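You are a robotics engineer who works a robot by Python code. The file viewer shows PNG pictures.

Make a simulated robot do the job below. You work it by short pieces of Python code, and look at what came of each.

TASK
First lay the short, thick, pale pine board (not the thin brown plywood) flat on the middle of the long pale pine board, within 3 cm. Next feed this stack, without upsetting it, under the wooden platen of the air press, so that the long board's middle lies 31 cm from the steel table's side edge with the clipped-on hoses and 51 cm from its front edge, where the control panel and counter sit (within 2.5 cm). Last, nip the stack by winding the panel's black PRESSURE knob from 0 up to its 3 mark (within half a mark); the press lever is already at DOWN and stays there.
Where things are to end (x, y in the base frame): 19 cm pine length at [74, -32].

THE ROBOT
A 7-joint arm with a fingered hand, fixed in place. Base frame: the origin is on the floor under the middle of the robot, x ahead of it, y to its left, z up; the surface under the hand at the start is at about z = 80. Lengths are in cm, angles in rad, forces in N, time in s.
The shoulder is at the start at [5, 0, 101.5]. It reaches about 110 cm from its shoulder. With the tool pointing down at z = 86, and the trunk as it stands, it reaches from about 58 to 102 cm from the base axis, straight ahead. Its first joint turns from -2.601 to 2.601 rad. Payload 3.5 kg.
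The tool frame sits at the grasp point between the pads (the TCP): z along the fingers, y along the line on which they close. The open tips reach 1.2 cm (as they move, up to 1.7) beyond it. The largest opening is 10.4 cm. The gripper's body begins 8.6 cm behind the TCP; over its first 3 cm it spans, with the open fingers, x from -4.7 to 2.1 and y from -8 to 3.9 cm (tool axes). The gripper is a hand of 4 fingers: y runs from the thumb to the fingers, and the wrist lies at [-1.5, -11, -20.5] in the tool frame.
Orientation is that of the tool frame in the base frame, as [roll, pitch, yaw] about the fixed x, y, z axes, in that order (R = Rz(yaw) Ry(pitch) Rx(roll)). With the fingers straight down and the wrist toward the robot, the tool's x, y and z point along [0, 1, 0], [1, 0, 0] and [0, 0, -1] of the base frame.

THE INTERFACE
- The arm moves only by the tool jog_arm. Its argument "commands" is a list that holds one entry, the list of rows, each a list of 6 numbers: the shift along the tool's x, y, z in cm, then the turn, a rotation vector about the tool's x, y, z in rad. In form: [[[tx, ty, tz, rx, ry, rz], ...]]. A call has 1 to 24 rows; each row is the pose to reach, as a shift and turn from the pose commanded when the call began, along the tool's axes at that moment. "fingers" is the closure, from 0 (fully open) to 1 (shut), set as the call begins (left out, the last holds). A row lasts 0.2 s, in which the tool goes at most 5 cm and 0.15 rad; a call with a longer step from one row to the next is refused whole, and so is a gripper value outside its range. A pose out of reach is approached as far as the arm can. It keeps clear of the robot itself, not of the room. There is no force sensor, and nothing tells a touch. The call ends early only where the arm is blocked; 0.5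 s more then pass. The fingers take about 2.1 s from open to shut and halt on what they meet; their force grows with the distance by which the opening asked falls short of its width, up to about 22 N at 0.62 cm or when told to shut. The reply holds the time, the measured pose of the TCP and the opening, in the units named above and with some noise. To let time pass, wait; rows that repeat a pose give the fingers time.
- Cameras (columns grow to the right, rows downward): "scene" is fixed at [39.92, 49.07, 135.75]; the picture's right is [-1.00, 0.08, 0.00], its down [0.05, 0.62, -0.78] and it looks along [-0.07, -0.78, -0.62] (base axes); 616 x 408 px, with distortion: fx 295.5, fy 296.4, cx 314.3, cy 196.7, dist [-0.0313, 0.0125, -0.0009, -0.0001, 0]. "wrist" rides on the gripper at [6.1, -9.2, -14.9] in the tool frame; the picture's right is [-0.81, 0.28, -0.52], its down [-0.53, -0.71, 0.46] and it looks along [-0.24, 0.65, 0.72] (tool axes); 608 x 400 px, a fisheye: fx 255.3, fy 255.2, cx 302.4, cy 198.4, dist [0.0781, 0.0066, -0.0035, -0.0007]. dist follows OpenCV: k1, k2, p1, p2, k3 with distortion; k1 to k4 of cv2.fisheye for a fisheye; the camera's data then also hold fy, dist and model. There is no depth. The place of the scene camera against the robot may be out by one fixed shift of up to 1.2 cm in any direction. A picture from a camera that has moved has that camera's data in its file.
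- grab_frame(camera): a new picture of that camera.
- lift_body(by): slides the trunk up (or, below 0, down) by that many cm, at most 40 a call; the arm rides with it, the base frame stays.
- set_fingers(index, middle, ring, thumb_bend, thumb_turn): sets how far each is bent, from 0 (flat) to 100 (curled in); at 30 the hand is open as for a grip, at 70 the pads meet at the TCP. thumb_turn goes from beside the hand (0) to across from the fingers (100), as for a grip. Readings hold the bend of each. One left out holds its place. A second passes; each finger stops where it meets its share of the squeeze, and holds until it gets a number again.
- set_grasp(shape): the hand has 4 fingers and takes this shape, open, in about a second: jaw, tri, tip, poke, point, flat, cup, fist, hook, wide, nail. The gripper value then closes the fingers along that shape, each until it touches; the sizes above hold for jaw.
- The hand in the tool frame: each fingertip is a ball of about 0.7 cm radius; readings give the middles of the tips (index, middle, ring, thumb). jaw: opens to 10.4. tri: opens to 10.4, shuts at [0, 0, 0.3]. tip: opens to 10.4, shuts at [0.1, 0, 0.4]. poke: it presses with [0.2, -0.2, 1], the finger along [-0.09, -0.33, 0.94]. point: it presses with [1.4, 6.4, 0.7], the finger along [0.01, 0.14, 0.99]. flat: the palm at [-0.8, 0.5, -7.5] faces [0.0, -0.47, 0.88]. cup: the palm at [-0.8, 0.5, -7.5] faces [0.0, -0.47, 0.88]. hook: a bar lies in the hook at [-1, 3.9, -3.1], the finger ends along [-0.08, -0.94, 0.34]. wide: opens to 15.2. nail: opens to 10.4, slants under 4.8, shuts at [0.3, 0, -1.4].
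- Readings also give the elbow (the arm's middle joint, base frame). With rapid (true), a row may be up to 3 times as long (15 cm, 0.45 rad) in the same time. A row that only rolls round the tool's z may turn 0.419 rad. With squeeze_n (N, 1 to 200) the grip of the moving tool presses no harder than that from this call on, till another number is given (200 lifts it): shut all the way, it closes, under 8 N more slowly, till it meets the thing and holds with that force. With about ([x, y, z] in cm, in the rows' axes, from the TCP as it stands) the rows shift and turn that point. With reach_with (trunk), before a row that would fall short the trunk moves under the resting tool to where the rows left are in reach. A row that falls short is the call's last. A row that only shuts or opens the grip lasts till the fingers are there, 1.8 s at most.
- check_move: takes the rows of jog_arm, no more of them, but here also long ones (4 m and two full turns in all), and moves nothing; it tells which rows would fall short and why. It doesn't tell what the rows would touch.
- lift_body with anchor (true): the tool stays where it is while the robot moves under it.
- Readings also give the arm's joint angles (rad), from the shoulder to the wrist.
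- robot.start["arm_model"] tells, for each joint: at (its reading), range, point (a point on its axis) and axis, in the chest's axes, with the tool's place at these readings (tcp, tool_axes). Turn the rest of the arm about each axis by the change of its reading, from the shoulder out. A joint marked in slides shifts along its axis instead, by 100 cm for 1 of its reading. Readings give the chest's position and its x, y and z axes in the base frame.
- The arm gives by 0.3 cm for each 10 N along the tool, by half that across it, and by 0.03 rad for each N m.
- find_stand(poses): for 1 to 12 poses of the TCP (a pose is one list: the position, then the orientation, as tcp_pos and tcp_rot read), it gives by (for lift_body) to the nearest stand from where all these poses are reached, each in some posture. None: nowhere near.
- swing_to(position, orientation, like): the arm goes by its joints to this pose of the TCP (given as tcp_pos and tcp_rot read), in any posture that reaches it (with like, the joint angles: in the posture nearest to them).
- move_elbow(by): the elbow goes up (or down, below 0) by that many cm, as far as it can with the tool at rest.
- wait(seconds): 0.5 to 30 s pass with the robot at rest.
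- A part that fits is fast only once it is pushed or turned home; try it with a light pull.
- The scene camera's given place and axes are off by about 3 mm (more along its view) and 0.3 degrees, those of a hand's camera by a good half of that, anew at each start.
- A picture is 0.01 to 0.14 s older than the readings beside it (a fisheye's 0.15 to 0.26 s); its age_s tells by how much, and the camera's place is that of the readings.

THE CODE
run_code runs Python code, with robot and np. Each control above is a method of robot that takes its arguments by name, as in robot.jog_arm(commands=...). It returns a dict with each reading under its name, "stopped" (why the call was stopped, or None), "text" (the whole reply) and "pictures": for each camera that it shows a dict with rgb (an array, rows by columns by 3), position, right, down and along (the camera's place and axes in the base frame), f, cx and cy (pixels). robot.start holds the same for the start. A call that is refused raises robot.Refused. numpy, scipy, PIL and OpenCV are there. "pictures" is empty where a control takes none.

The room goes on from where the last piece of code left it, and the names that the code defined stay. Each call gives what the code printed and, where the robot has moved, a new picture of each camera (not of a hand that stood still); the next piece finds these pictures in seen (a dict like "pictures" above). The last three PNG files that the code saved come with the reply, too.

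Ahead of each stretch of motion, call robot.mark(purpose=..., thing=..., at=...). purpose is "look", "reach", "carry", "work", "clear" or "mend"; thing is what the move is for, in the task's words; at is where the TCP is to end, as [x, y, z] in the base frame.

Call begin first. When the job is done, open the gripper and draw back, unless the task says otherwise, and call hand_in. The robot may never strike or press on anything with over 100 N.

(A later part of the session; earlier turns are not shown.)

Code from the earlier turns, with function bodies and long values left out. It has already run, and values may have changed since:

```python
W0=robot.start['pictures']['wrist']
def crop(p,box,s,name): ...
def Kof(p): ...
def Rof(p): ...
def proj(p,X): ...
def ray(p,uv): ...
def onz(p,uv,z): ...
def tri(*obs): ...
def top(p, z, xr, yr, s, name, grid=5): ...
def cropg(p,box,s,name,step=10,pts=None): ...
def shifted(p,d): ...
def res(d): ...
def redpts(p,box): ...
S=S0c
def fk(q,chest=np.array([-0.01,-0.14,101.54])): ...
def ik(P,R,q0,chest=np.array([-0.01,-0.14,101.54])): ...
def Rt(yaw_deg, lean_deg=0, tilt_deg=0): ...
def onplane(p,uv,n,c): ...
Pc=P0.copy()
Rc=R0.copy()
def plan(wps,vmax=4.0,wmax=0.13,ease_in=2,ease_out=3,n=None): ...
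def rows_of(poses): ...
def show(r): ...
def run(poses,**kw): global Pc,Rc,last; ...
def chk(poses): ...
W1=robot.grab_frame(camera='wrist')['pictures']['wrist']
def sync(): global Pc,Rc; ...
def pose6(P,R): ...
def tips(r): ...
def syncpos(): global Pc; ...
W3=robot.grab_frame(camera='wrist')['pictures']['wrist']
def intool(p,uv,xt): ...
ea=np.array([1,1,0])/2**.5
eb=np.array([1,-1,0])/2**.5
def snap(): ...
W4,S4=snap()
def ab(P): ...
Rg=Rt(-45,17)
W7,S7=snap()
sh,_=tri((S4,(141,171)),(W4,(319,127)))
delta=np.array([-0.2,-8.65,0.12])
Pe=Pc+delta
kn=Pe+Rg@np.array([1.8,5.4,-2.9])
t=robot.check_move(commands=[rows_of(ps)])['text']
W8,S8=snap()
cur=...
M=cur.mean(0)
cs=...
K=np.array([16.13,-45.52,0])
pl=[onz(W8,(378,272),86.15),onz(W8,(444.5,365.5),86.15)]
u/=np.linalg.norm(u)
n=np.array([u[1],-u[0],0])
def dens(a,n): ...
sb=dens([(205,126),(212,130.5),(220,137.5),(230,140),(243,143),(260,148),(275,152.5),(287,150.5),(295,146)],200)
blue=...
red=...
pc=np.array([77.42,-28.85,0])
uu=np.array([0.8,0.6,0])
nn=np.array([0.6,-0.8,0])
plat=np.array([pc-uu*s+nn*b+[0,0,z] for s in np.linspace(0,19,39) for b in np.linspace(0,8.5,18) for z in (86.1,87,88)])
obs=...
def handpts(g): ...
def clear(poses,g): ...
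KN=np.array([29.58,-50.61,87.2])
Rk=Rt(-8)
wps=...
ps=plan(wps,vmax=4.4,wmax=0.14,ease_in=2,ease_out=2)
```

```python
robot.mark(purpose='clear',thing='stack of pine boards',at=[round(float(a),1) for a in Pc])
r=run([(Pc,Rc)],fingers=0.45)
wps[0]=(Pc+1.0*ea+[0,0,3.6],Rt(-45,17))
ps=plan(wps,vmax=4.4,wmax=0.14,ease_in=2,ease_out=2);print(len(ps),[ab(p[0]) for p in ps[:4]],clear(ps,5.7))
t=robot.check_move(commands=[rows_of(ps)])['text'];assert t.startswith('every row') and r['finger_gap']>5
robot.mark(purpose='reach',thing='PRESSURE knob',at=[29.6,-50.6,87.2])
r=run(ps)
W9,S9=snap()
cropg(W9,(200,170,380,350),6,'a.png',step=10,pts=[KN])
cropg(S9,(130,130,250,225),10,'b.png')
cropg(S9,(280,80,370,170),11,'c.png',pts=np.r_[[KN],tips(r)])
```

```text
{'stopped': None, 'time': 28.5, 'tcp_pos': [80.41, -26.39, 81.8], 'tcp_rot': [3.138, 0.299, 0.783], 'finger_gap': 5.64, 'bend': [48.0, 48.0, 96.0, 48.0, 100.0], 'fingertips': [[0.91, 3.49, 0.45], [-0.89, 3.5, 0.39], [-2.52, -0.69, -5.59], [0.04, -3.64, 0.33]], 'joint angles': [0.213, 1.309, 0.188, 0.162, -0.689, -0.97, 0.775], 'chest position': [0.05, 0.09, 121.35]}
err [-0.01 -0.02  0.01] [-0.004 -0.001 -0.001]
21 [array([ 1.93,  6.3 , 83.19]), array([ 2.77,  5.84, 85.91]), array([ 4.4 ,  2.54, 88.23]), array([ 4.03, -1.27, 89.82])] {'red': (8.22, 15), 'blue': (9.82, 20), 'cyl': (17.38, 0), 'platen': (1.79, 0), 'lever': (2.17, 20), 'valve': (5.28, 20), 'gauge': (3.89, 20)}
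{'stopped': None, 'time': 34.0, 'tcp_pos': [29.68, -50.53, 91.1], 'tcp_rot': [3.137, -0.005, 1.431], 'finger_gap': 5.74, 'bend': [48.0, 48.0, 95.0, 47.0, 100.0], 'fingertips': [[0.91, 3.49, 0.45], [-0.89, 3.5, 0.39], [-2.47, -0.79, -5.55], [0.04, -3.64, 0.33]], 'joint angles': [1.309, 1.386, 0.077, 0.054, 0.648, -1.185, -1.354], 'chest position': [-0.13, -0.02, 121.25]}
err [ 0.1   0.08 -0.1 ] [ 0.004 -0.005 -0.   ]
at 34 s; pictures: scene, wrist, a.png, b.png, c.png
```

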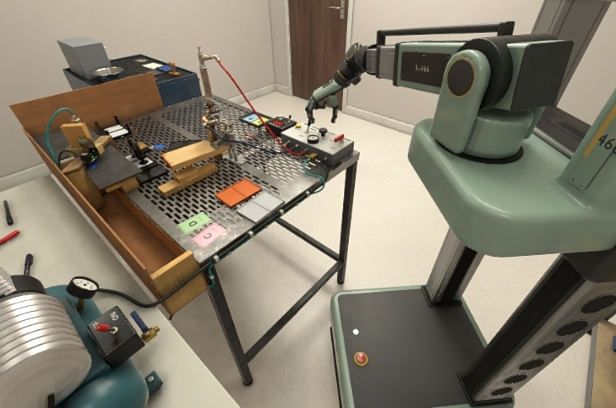

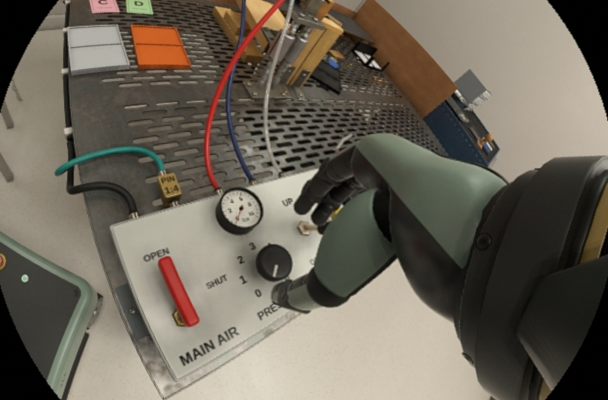

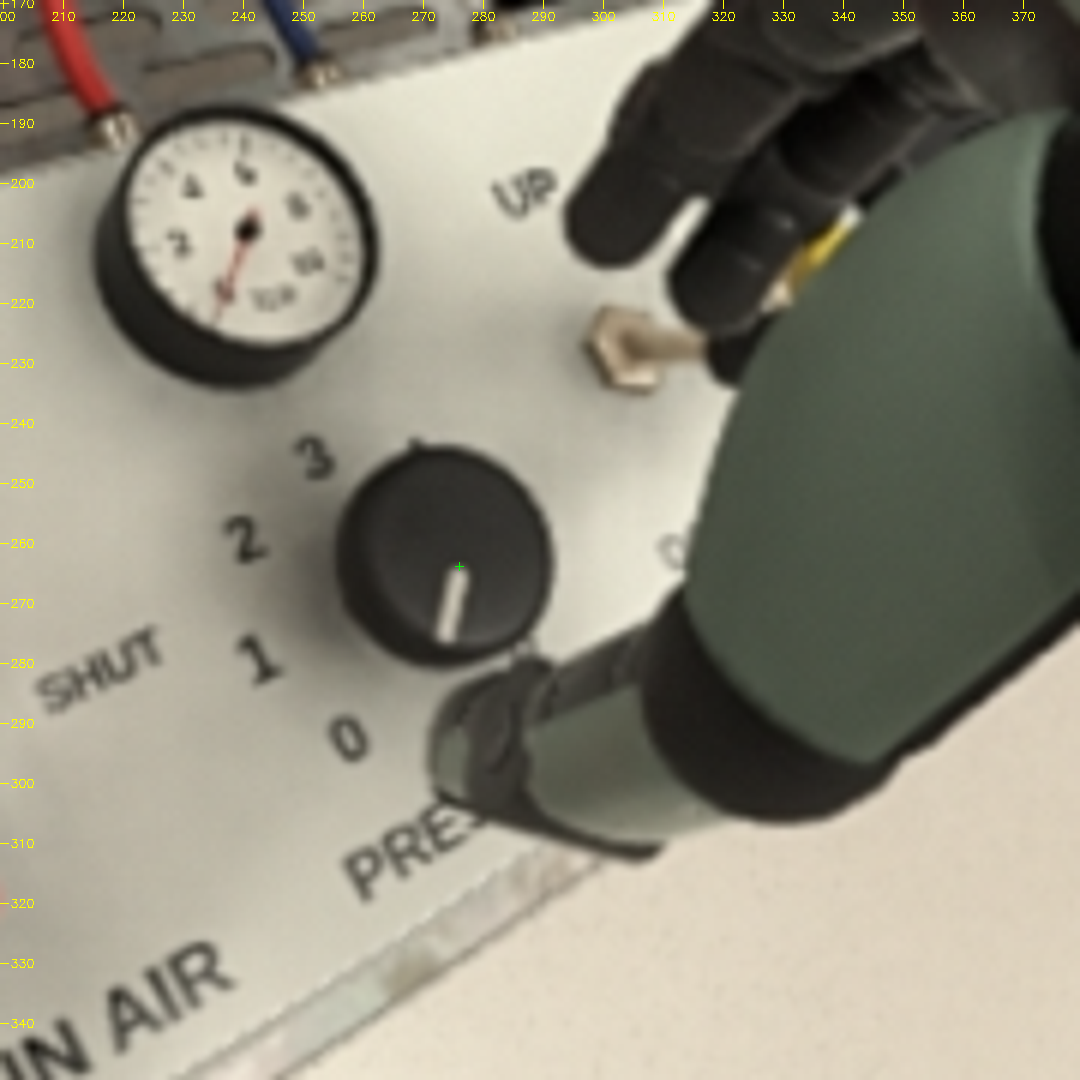

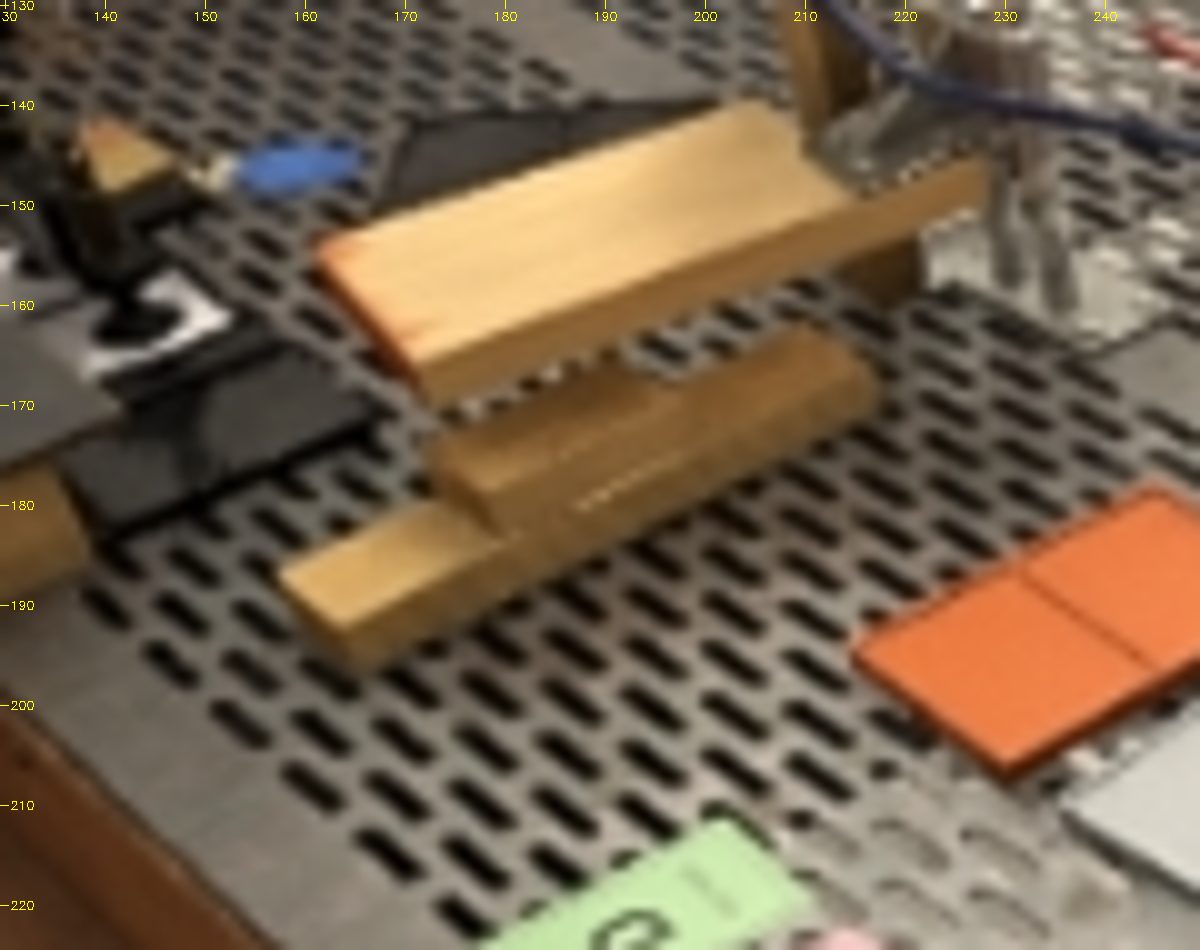

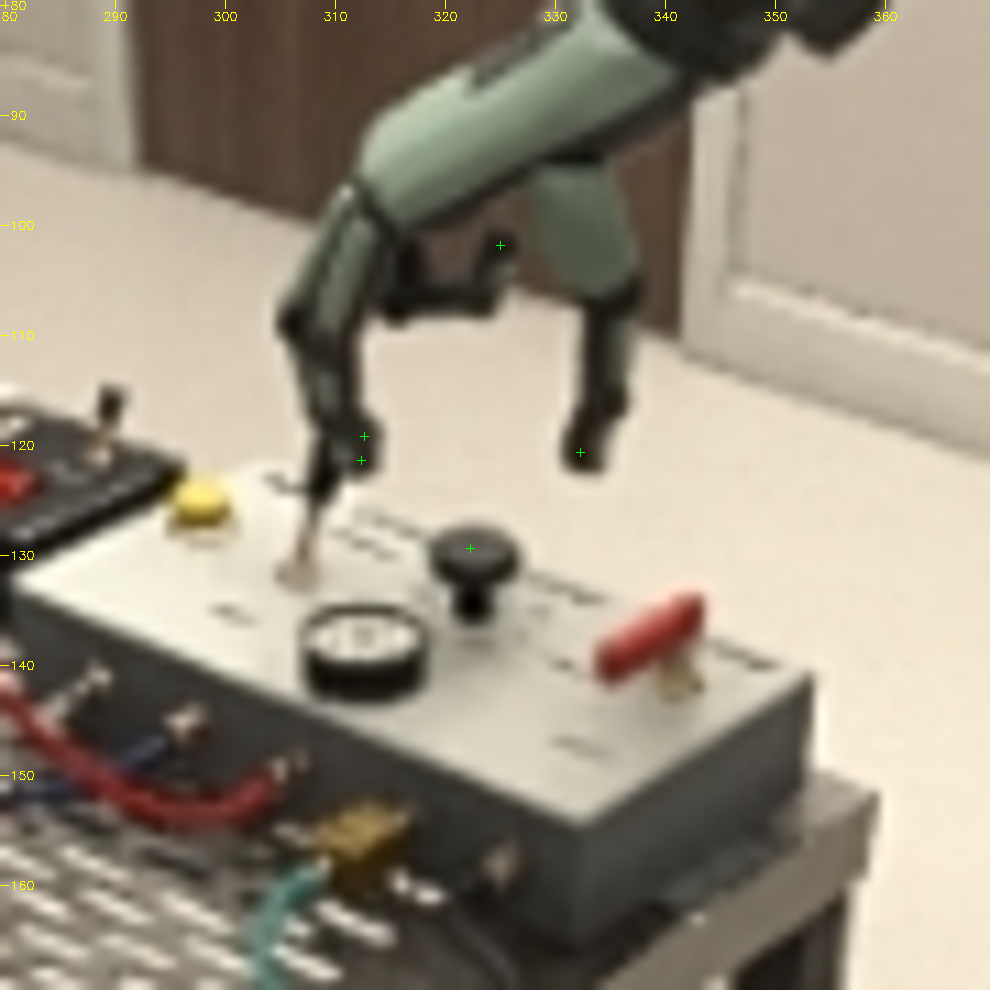

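```python
print('centre',tri((S9,(322.6,129.4)),(W1,(151.5,375)),(W9,(276,260.7))),tri((S9,(322.6,129.4)),(W9,(276,260.7))),tri((W1,(151.5,375)),(W9,(276,260.7))))
print('ptr out',tri((W1,(144.3,385)),(W9,(273.8,276.3))),'ptr in',tri((W1,(149.5,378)),(W9,(276.3,264.7))))
dg={}
for k,a,b in [(0,(139.5,388.3),(257.5,292.7)),(1,(131,374.7),(242.7,279.5)),(2,(134.2,359.3),(240.3,259.5)),(3,(147.5,351.5),(251.8,245.7))]:
    dg[k]=tri((W1,a),(W9,b));print(k,dg[k])
print('gauge',tri((W1,(143.3,322)),(W9,(240.8,207.8))))
def circ(c,r,n=40): return np.array([(c[0]+r*np.cos(a),c[1]+r*np.sin(a),c[2]) for a in np.linspace(0,6.283,n)])
c9=onz(W9,(276,260.7),87.3);print(c9)
cropg(W9,(235,225,315,305),14,'a.png',step=10,pts=np.r_[circ(c9,1.5,24),circ(c9-[0,0,0.8],1.5,24)])
cS=onz(S9,(322.6,129.4),87.3);print(cS)
cropg(S9,(308,118,338,146),36,'b.png',step=5,pts=np.r_[circ(cS,1.5,24),circ(cS-[0,0,0.8],1.5,24)])
```

```text
centre (array([ 29.65, -50.53,  87.29]), [0.18, 0.09, 0.15]) (array([ 29.61, -50.4 ,  87.38]), [0.15, 0.15]) (array([ 29.72, -50.53,  87.41]), [0.07, 0.07])
ptr out (array([ 28.38, -50.57,  87.44]), [0.01, 0.01]) ptr in (array([ 29.34, -50.55,  87.56]), [0.05, 0.05])
0 (array([ 27.37, -50.52,  84.79]), [0.07, 0.07])
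1 (array([ 28.06, -48.9 ,  84.78]), [0.04, 0.04])
2 (array([ 29.71, -48.17,  84.81]), [0.04, 0.04])
3 (array([ 31.36, -48.84,  84.86]), [0.06, 0.06])
gauge (array([ 33.78, -46.46,  86.24]), [0.05, 0.05])
[ 29.80410233 -50.50568209  87.3       ]
[ 29.490151   -50.35363254  87.3       ]
at 34 s; pictures: a.png, b.png
```

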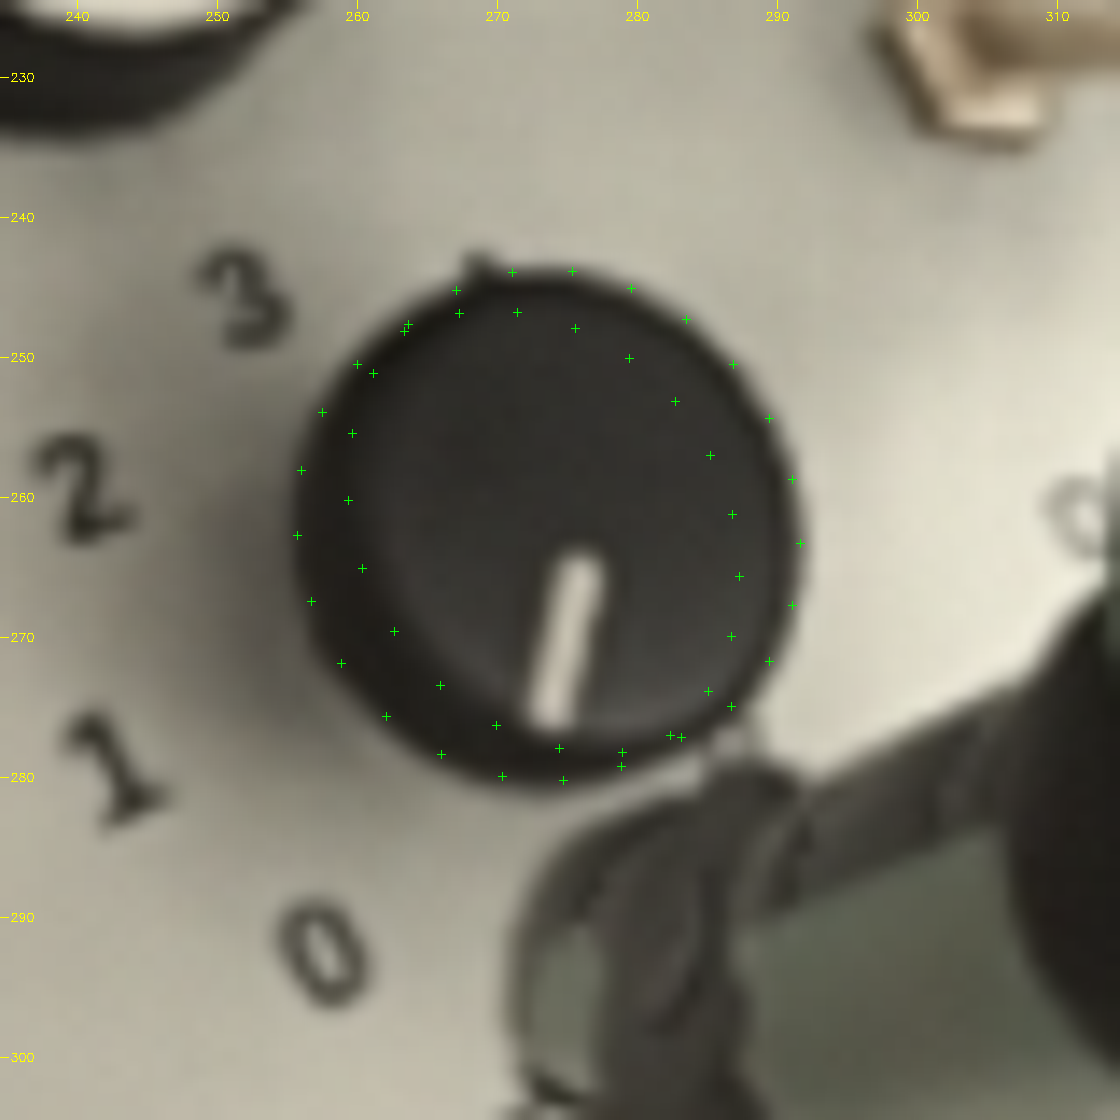

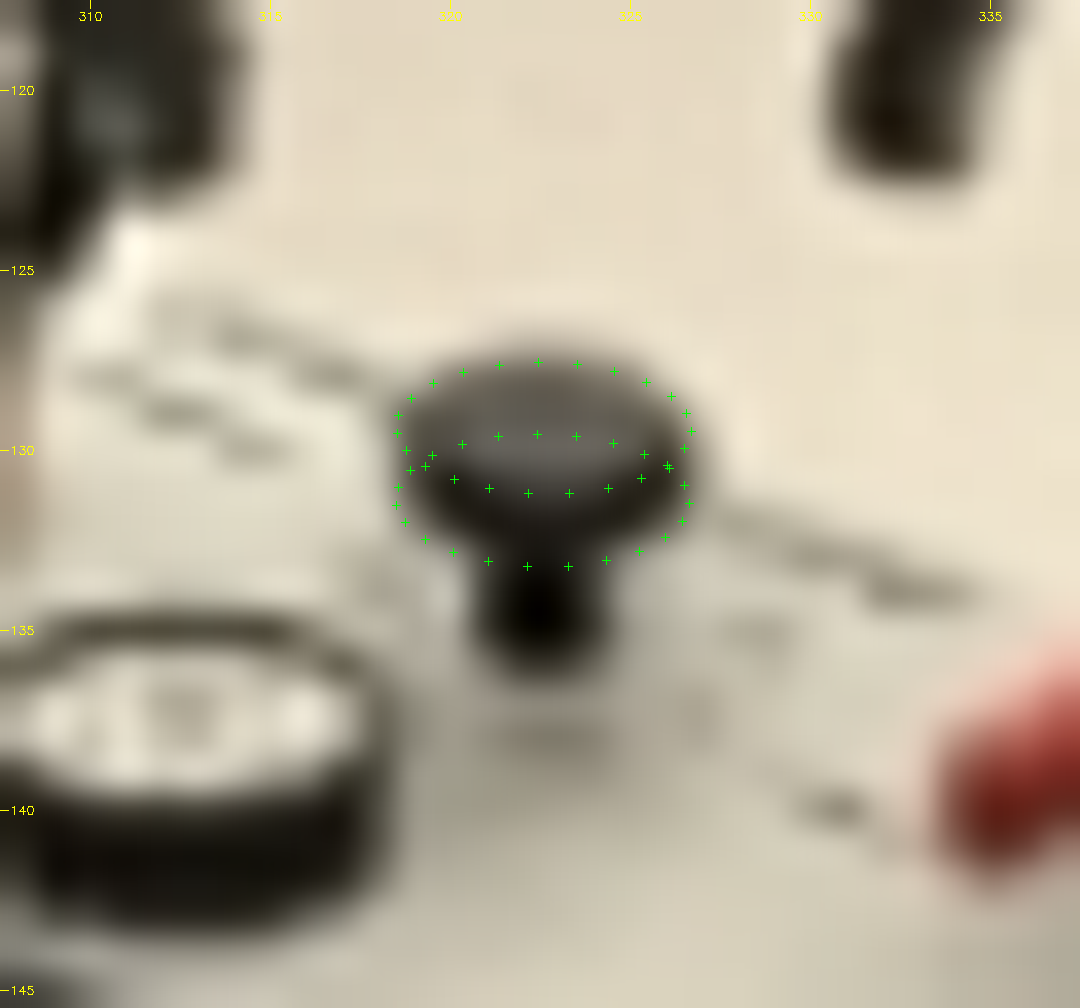

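```python
syncpos()
KN=np.array([29.71,-50.52,87.25])
r=run(plan([(KN,Rk)],vmax=1.4,ease_in=1,ease_out=2),fingers=0.55)
e=np.array(r['tcp_pos'])-KN;print(e)
assert np.abs(e).max()<0.35
r=run([(Pc,Rc)],fingers=1.0,squeeze_n=15)
print(tips(r).round(2))
W10,S10=snap()
cropg(W10,(220,160,380,320),7,'a.png',step=10,pts=[KN])
cropg(S10,(295,100,350,155),18,'c.png',pts=np.r_[[KN],tips(r)])
```

```text
{'stopped': None, 'time': 36.0, 'tcp_pos': [29.84, -50.56, 87.4], 'tcp_rot': [3.137, -0.005, 1.431], 'finger_gap': 4.69, 'bend': [52.0, 52.0, 95.0, 53.0, 100.0], 'fingertips': [[0.88, 2.99, 0.42], [-0.94, 2.99, 0.48], [-2.47, -0.79, -5.55], [0.01, -3.12, 0.34]], 'joint angles': [1.309, 1.318, 0.08, 0.059, 0.665, -1.131, -1.401], 'chest position': [-0.14, -0.02, 121.25]}
err [ 0.13 -0.04  0.15] [ 0.004 -0.005 -0.   ]
[ 0.13 -0.04  0.15]
{'stopped': None, 'time': 37.7, 'tcp_pos': [29.79, -50.6, 87.37], 'tcp_rot': [3.137, -0.005, 1.431], 'finger_gap': 2.53, 'bend': [62.0, 63.0, 97.0, 57.0, 100.0], 'fingertips': [[0.92, 1.68, 0.38], [-0.88, 1.61, 0.48], [-2.47, -0.63, -5.87], [0.04, -2.17, 0.22]], 'joint angles': [1.311, 1.318, 0.082, 0.059, 0.667, -1.131, -1.403], 'chest position': [-0.13, -0.02, 121.25]}
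err [ 0.08 -0.08  0.12] [ 0.004 -0.005 -0.   ]
[[ 31.58 -49.92  87.  ]
 [ 31.26 -51.69  86.89]
 [ 28.79 -52.98  93.22]
 [ 27.65 -50.26  87.14]]
at 38 s; pictures: scene, wrist, a.png, c.png
```

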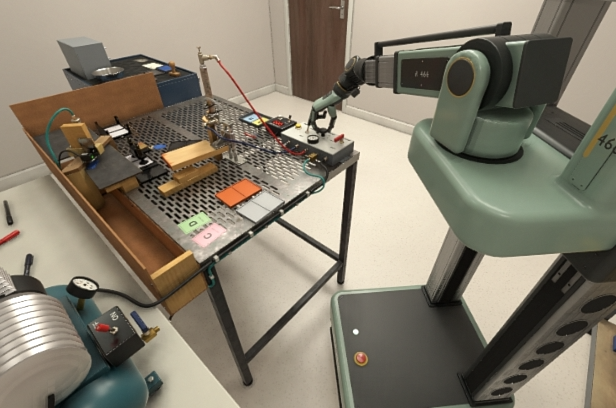

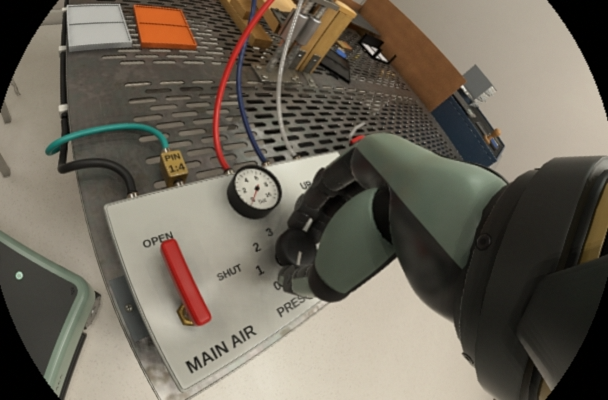

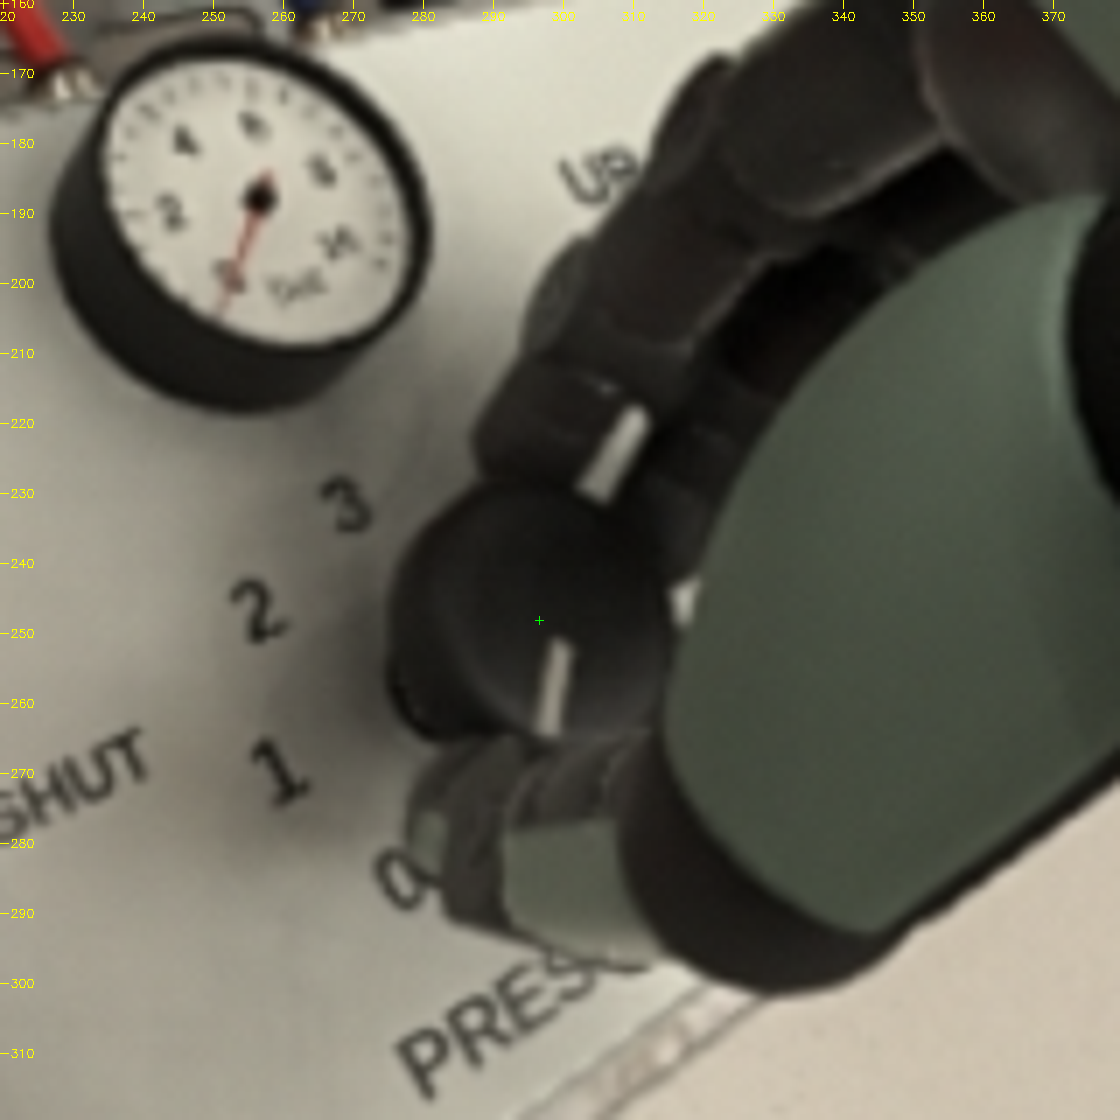

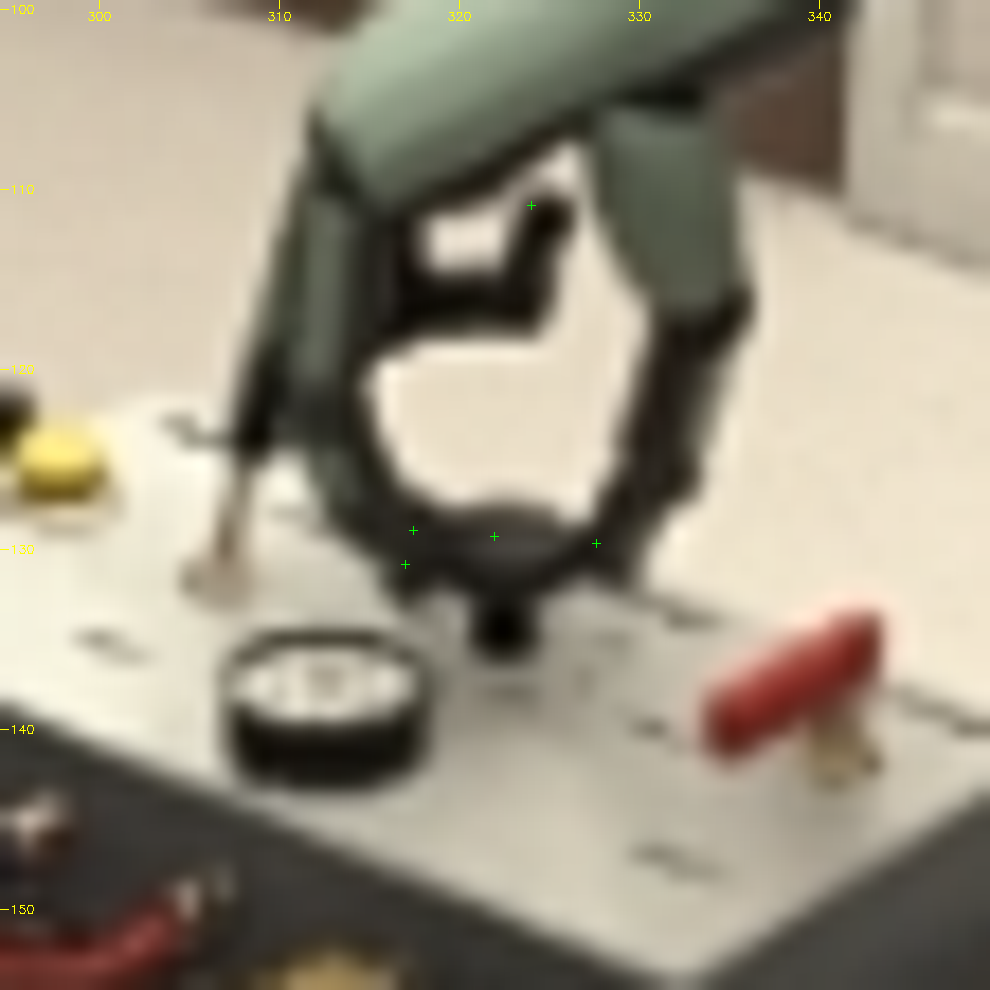

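```python
ps=plan([(Pc,Rt(-8-67.5)),(Pc,Rt(-8-135))],wmax=0.14,ease_in=2,ease_out=2)
t=robot.check_move(commands=[rows_of(ps)])['text'];print(len(ps),t)
assert t.startswith('every row')
robot.mark(purpose='work',thing='PRESSURE knob',at=[29.7,-50.5,87.3])
r=run(ps)
W11,S11=snap()
cropg(W11,(220,160,380,320),7,'a.png',step=10,pts=[KN])
cropg(S11,(130,130,250,225),10,'b.png')
top(W11,87.45,(22,40),(-60,-41),50,'c.png',grid=0)
```

```text
19 every row is in reach
fingertips at the last pose, as now bent (base frame): [[28.7, -52.3, 86.8], [27.7, -50.8, 86.8], [28.6, -48.2, 93.0], [31.3, -49.2, 87.0]]
{'stopped': None, 'time': 42.2, 'tcp_pos': [29.41, -50.52, 87.3], 'tcp_rot': [3.141, -0.001, -0.927], 'finger_gap': 2.33, 'bend': [62.0, 64.0, 100.0, 59.0, 100.0], 'fingertips': [[0.92, 1.68, 0.38], [-0.92, 1.56, 0.26], [-2.55, -0.43, -6.55], [-0.12, -2.15, 0.2]], 'joint angles': [0.92, 1.325, 0.086, 0.066, -0.661, -1.379, 1.726], 'chest position': [-0.16, 0.01, 121.25]}
err [-0.3   0.    0.05] [-0.001 -0.    -0.002]
at 42 s; pictures: scene, wrist, a.png, b.png, c.png
```

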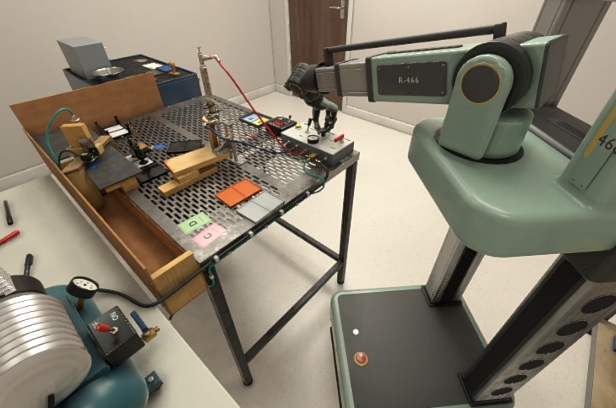

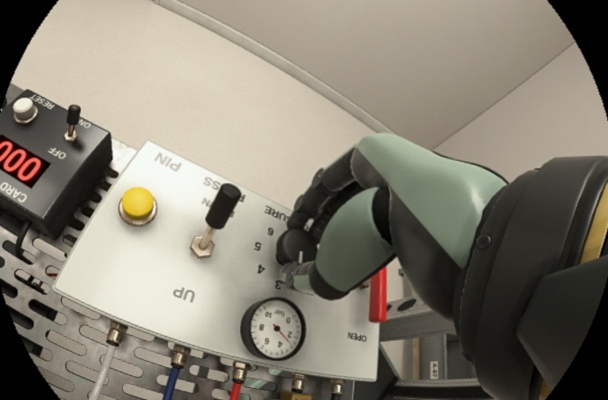

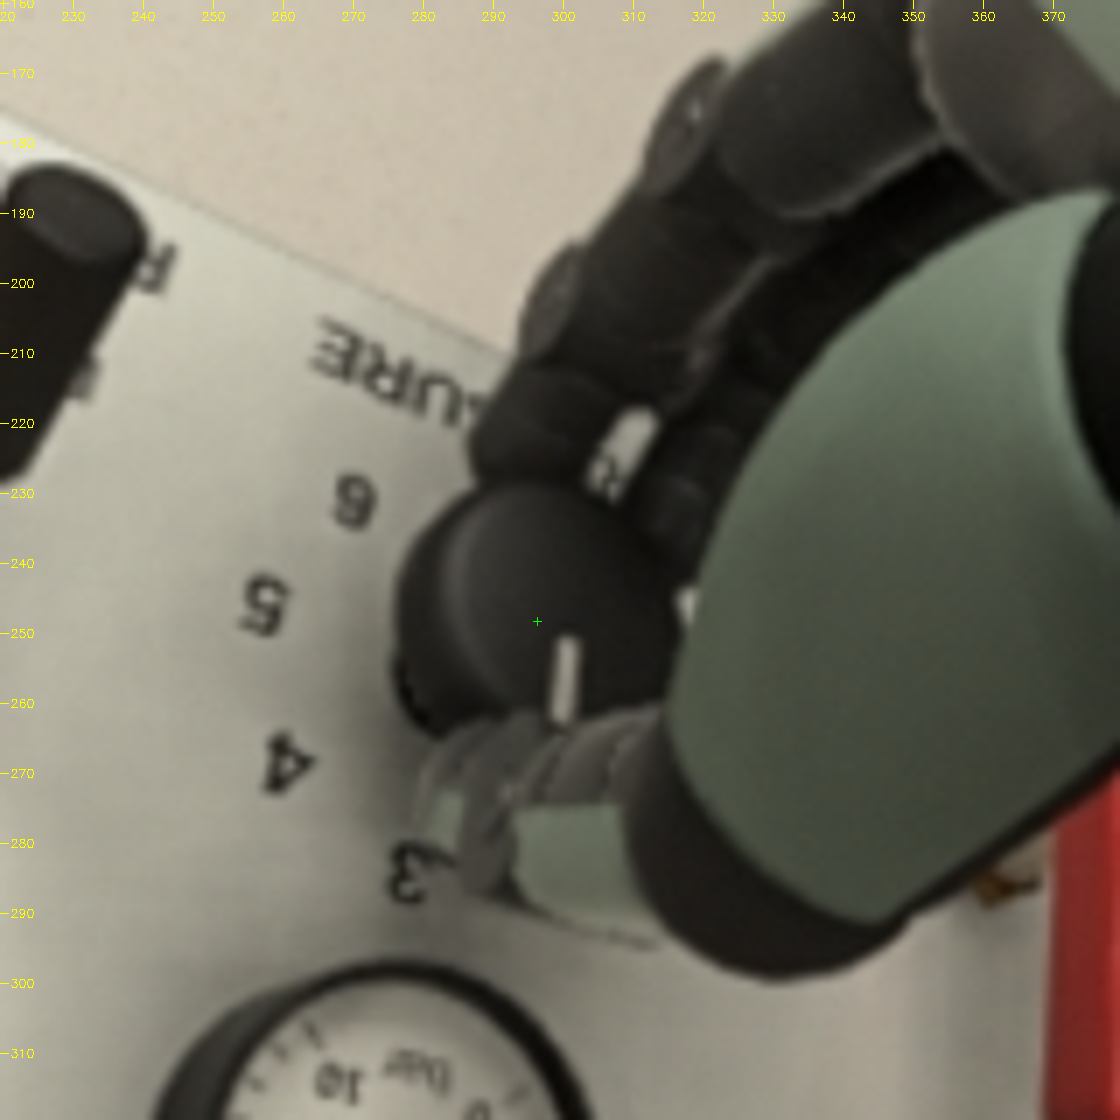

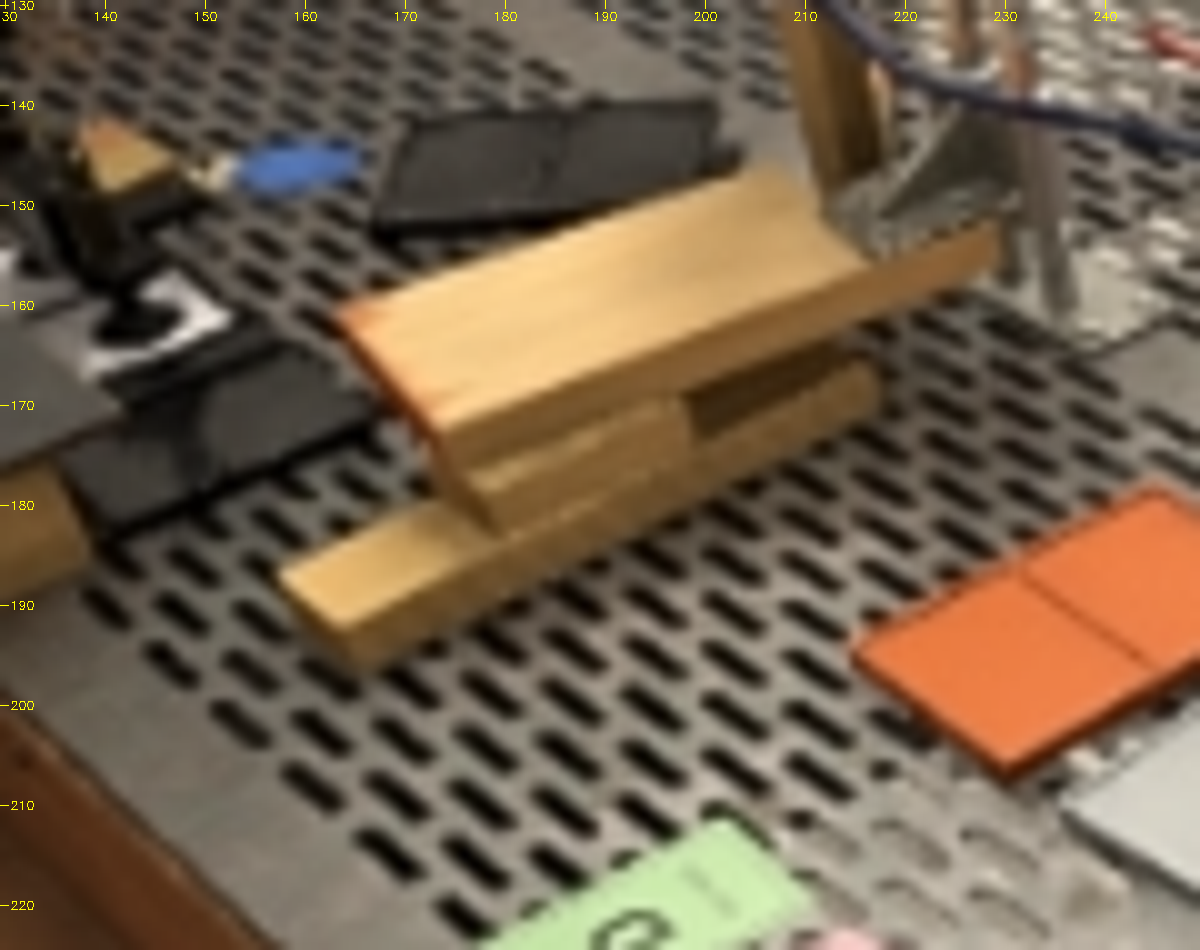

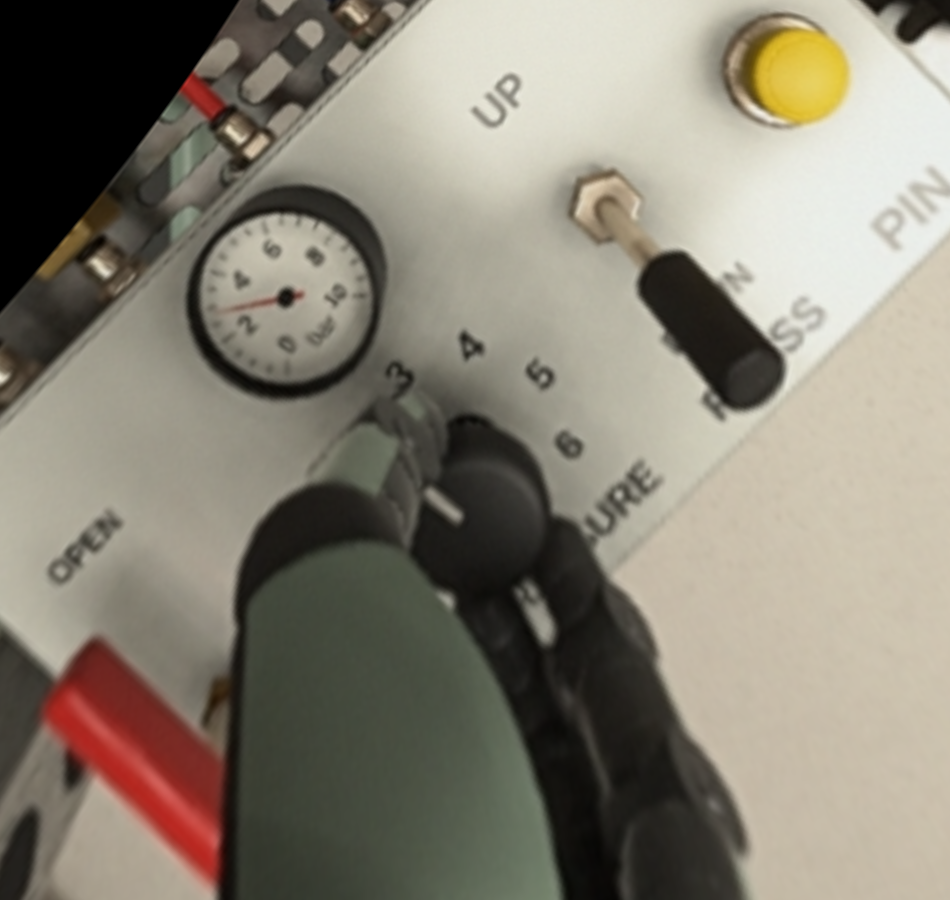

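```python
a_,b_=onz(W11,(300.7,251),87.45),onz(W11,(299.7,262),87.45);print('pointer heading',np.degrees(np.arctan2(*(b_-a_)[[1,0]])))
Pup=Pc+[-1.0,0.5,12]
robot.mark(purpose='clear',thing='PRESSURE knob',at=[round(float(a),1) for a in Pup])
r=run([(Pc,Rc)],fingers=0.62)
assert r['finger_gap']>3.4
ps=plan([(Pc+[0,0,4.5],Rc),(Pup,Rc)],vmax=3.0,ease_in=2,ease_out=2)
t=robot.check_move(commands=[rows_of(ps)])['text'];print(len(ps),t)
assert t.startswith('every row')
r=run(ps[:2])
r=run(ps[2:],fingers=0.0)
W12,S12=snap()
top(W12,87.45,(22,40),(-60,-41),50,'a.png',grid=0)
cropg(S12,(130,130,250,225),10,'b.png')
cropg(S12,(250,90,370,210),9,'c.png')
```

```text
pointer heading 50.20844282169004
{'stopped': None, 'time': 44.0, 'tcp_pos': [29.52, -50.49, 87.12], 'tcp_rot': [-3.137, 0.001, -0.926], 'finger_gap': 4.08, 'bend': [55.0, 55.0, 96.0, 53.0, 100.0], 'fingertips': [[0.78, 2.73, 0.48], [-0.88, 2.74, 0.38], [-2.52, -0.69, -5.6], [0.02, -2.79, 0.26]], 'joint angles': [0.92, 1.325, 0.087, 0.066, -0.654, -1.379, 1.723], 'chest position': [-0.11, -0.01, 121.25]}
err [-0.19  0.03 -0.13] [ 0.004 -0.003 -0.001]
7 every row is in reach
fingertips at the last pose, as now bent (base frame): [[26.9, -52.3, 98.8], [25.8, -51.0, 98.8], [27.6, -47.7, 104.8], [30.8, -48.4, 98.9]]
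{'stopped': None, 'time': 45.1, 'tcp_pos': [29.52, -50.4, 89.46], 'tcp_rot': [-3.137, 0.001, -0.926], 'finger_gap': 4.06, 'bend': [55.0, 55.0, 95.0, 53.0, 100.0], 'fingertips': [[0.78, 2.73, 0.48], [-0.88, 2.74, 0.38], [-2.53, -0.7, -5.44], [0.02, -2.79, 0.26]], 'joint angles': [0.92, 1.365, 0.084, 0.063, -0.651, -1.41, 1.696], 'chest position': [-0.11, -0.01, 121.25]}
err [-0.19  0.12 -0.21] [ 0.004 -0.003 -0.001]
{'stopped': None, 'time': 46.7, 'tcp_pos': [28.61, -49.99, 99.24], 'tcp_rot': [-3.137, 0.001, -0.926], 'finger_gap': 10.22, 'bend': [31.0, 30.0, 95.0, 30.0, 98.0], 'fingertips': [[0.97, 5.84, 0.31], [-0.88, 5.92, 0.36], [-2.53, -0.7, -5.44], [0.05, -5.96, 0.14]], 'joint angles': [0.93, 1.543, 0.073, 0.054, -0.641, -1.546, 1.581], 'chest position': [-0.11, -0.01, 121.25]}
err [-0.1   0.03 -0.01] [ 0.004 -0.003 -0.001]
at 47 s; pictures: scene, wrist, a.png, b.png, c.png
```

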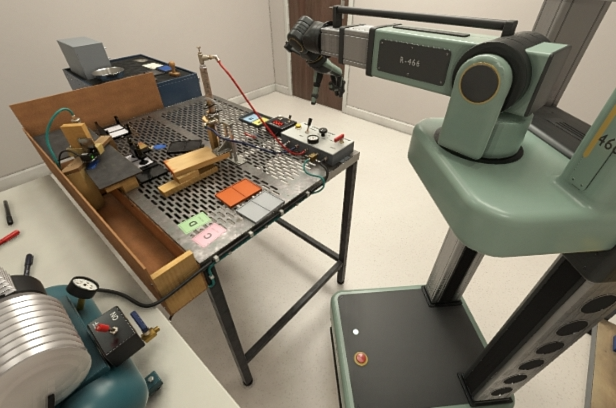

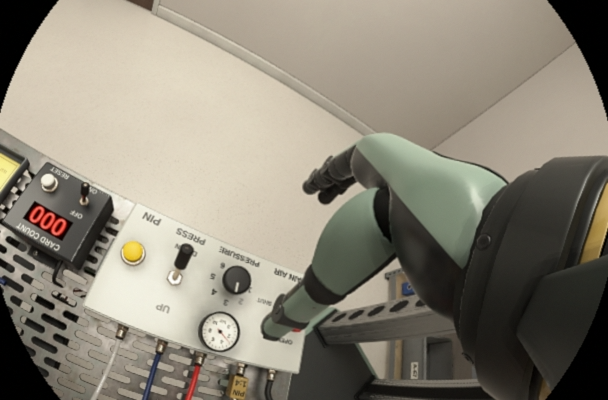

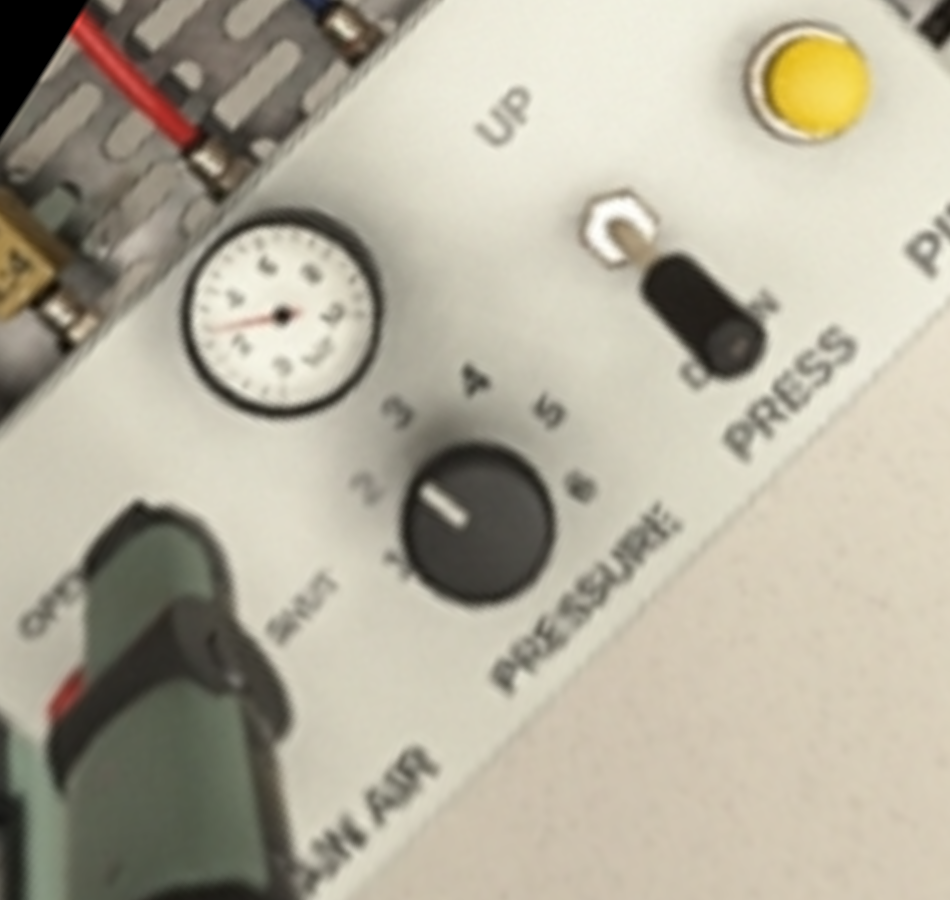

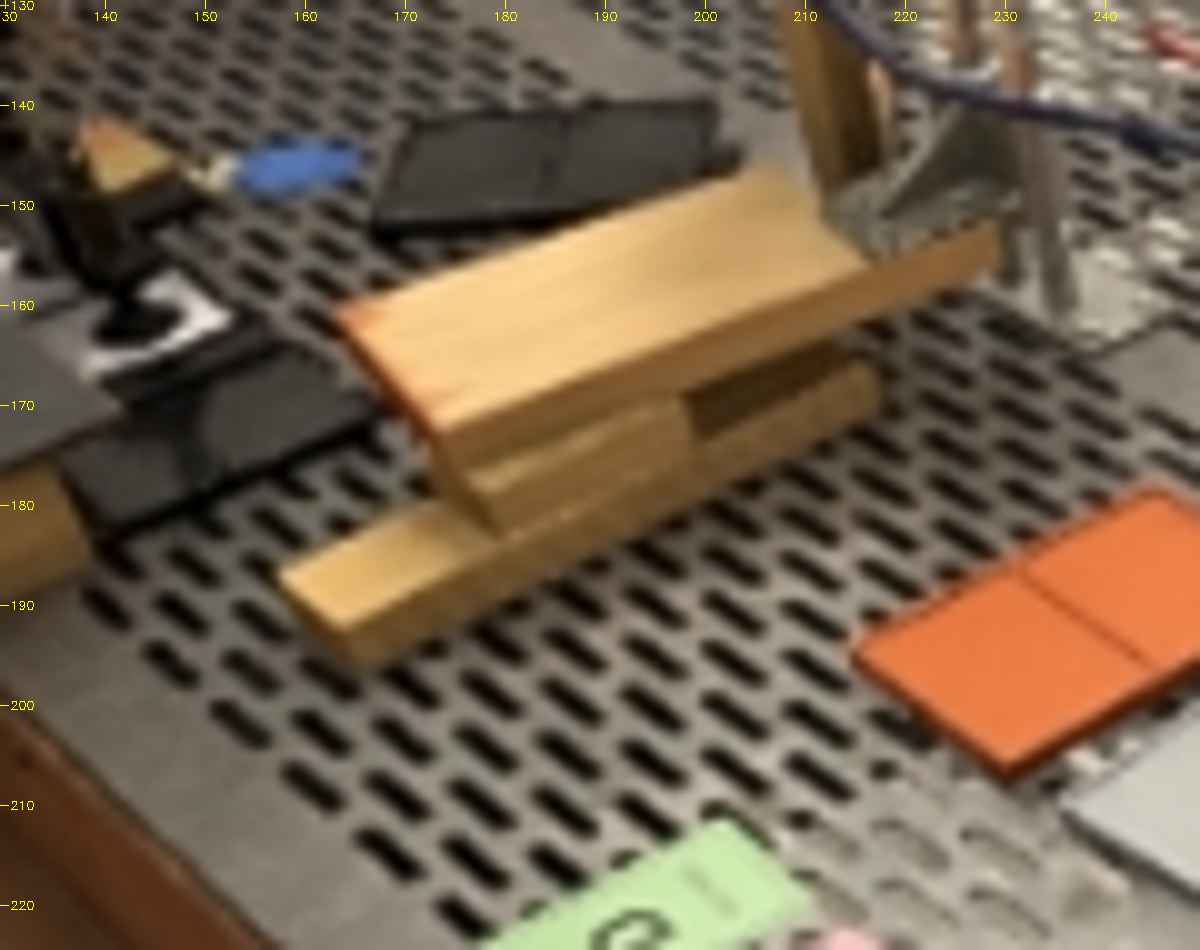

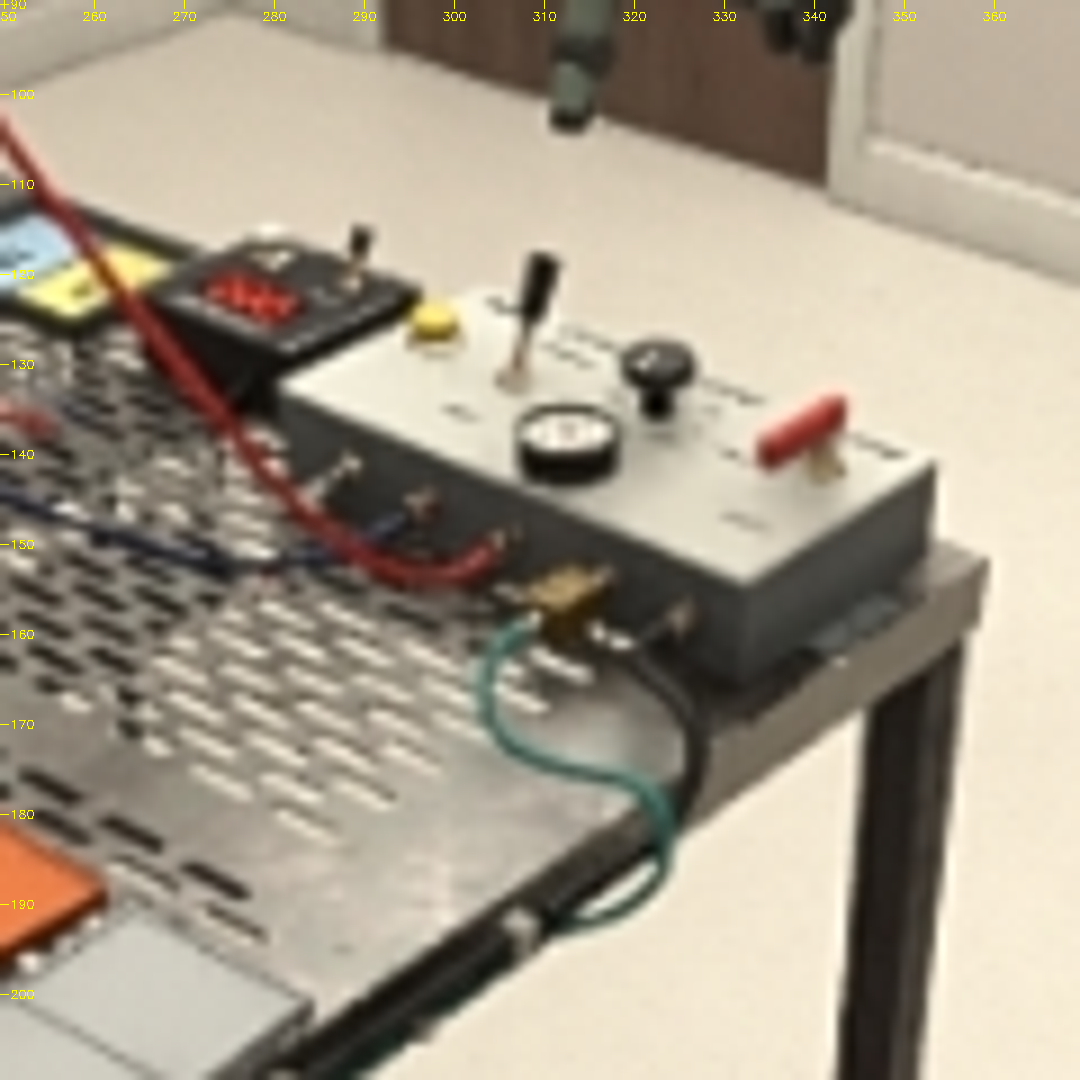

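Request:
hand_in()

```text
Handed in.
```

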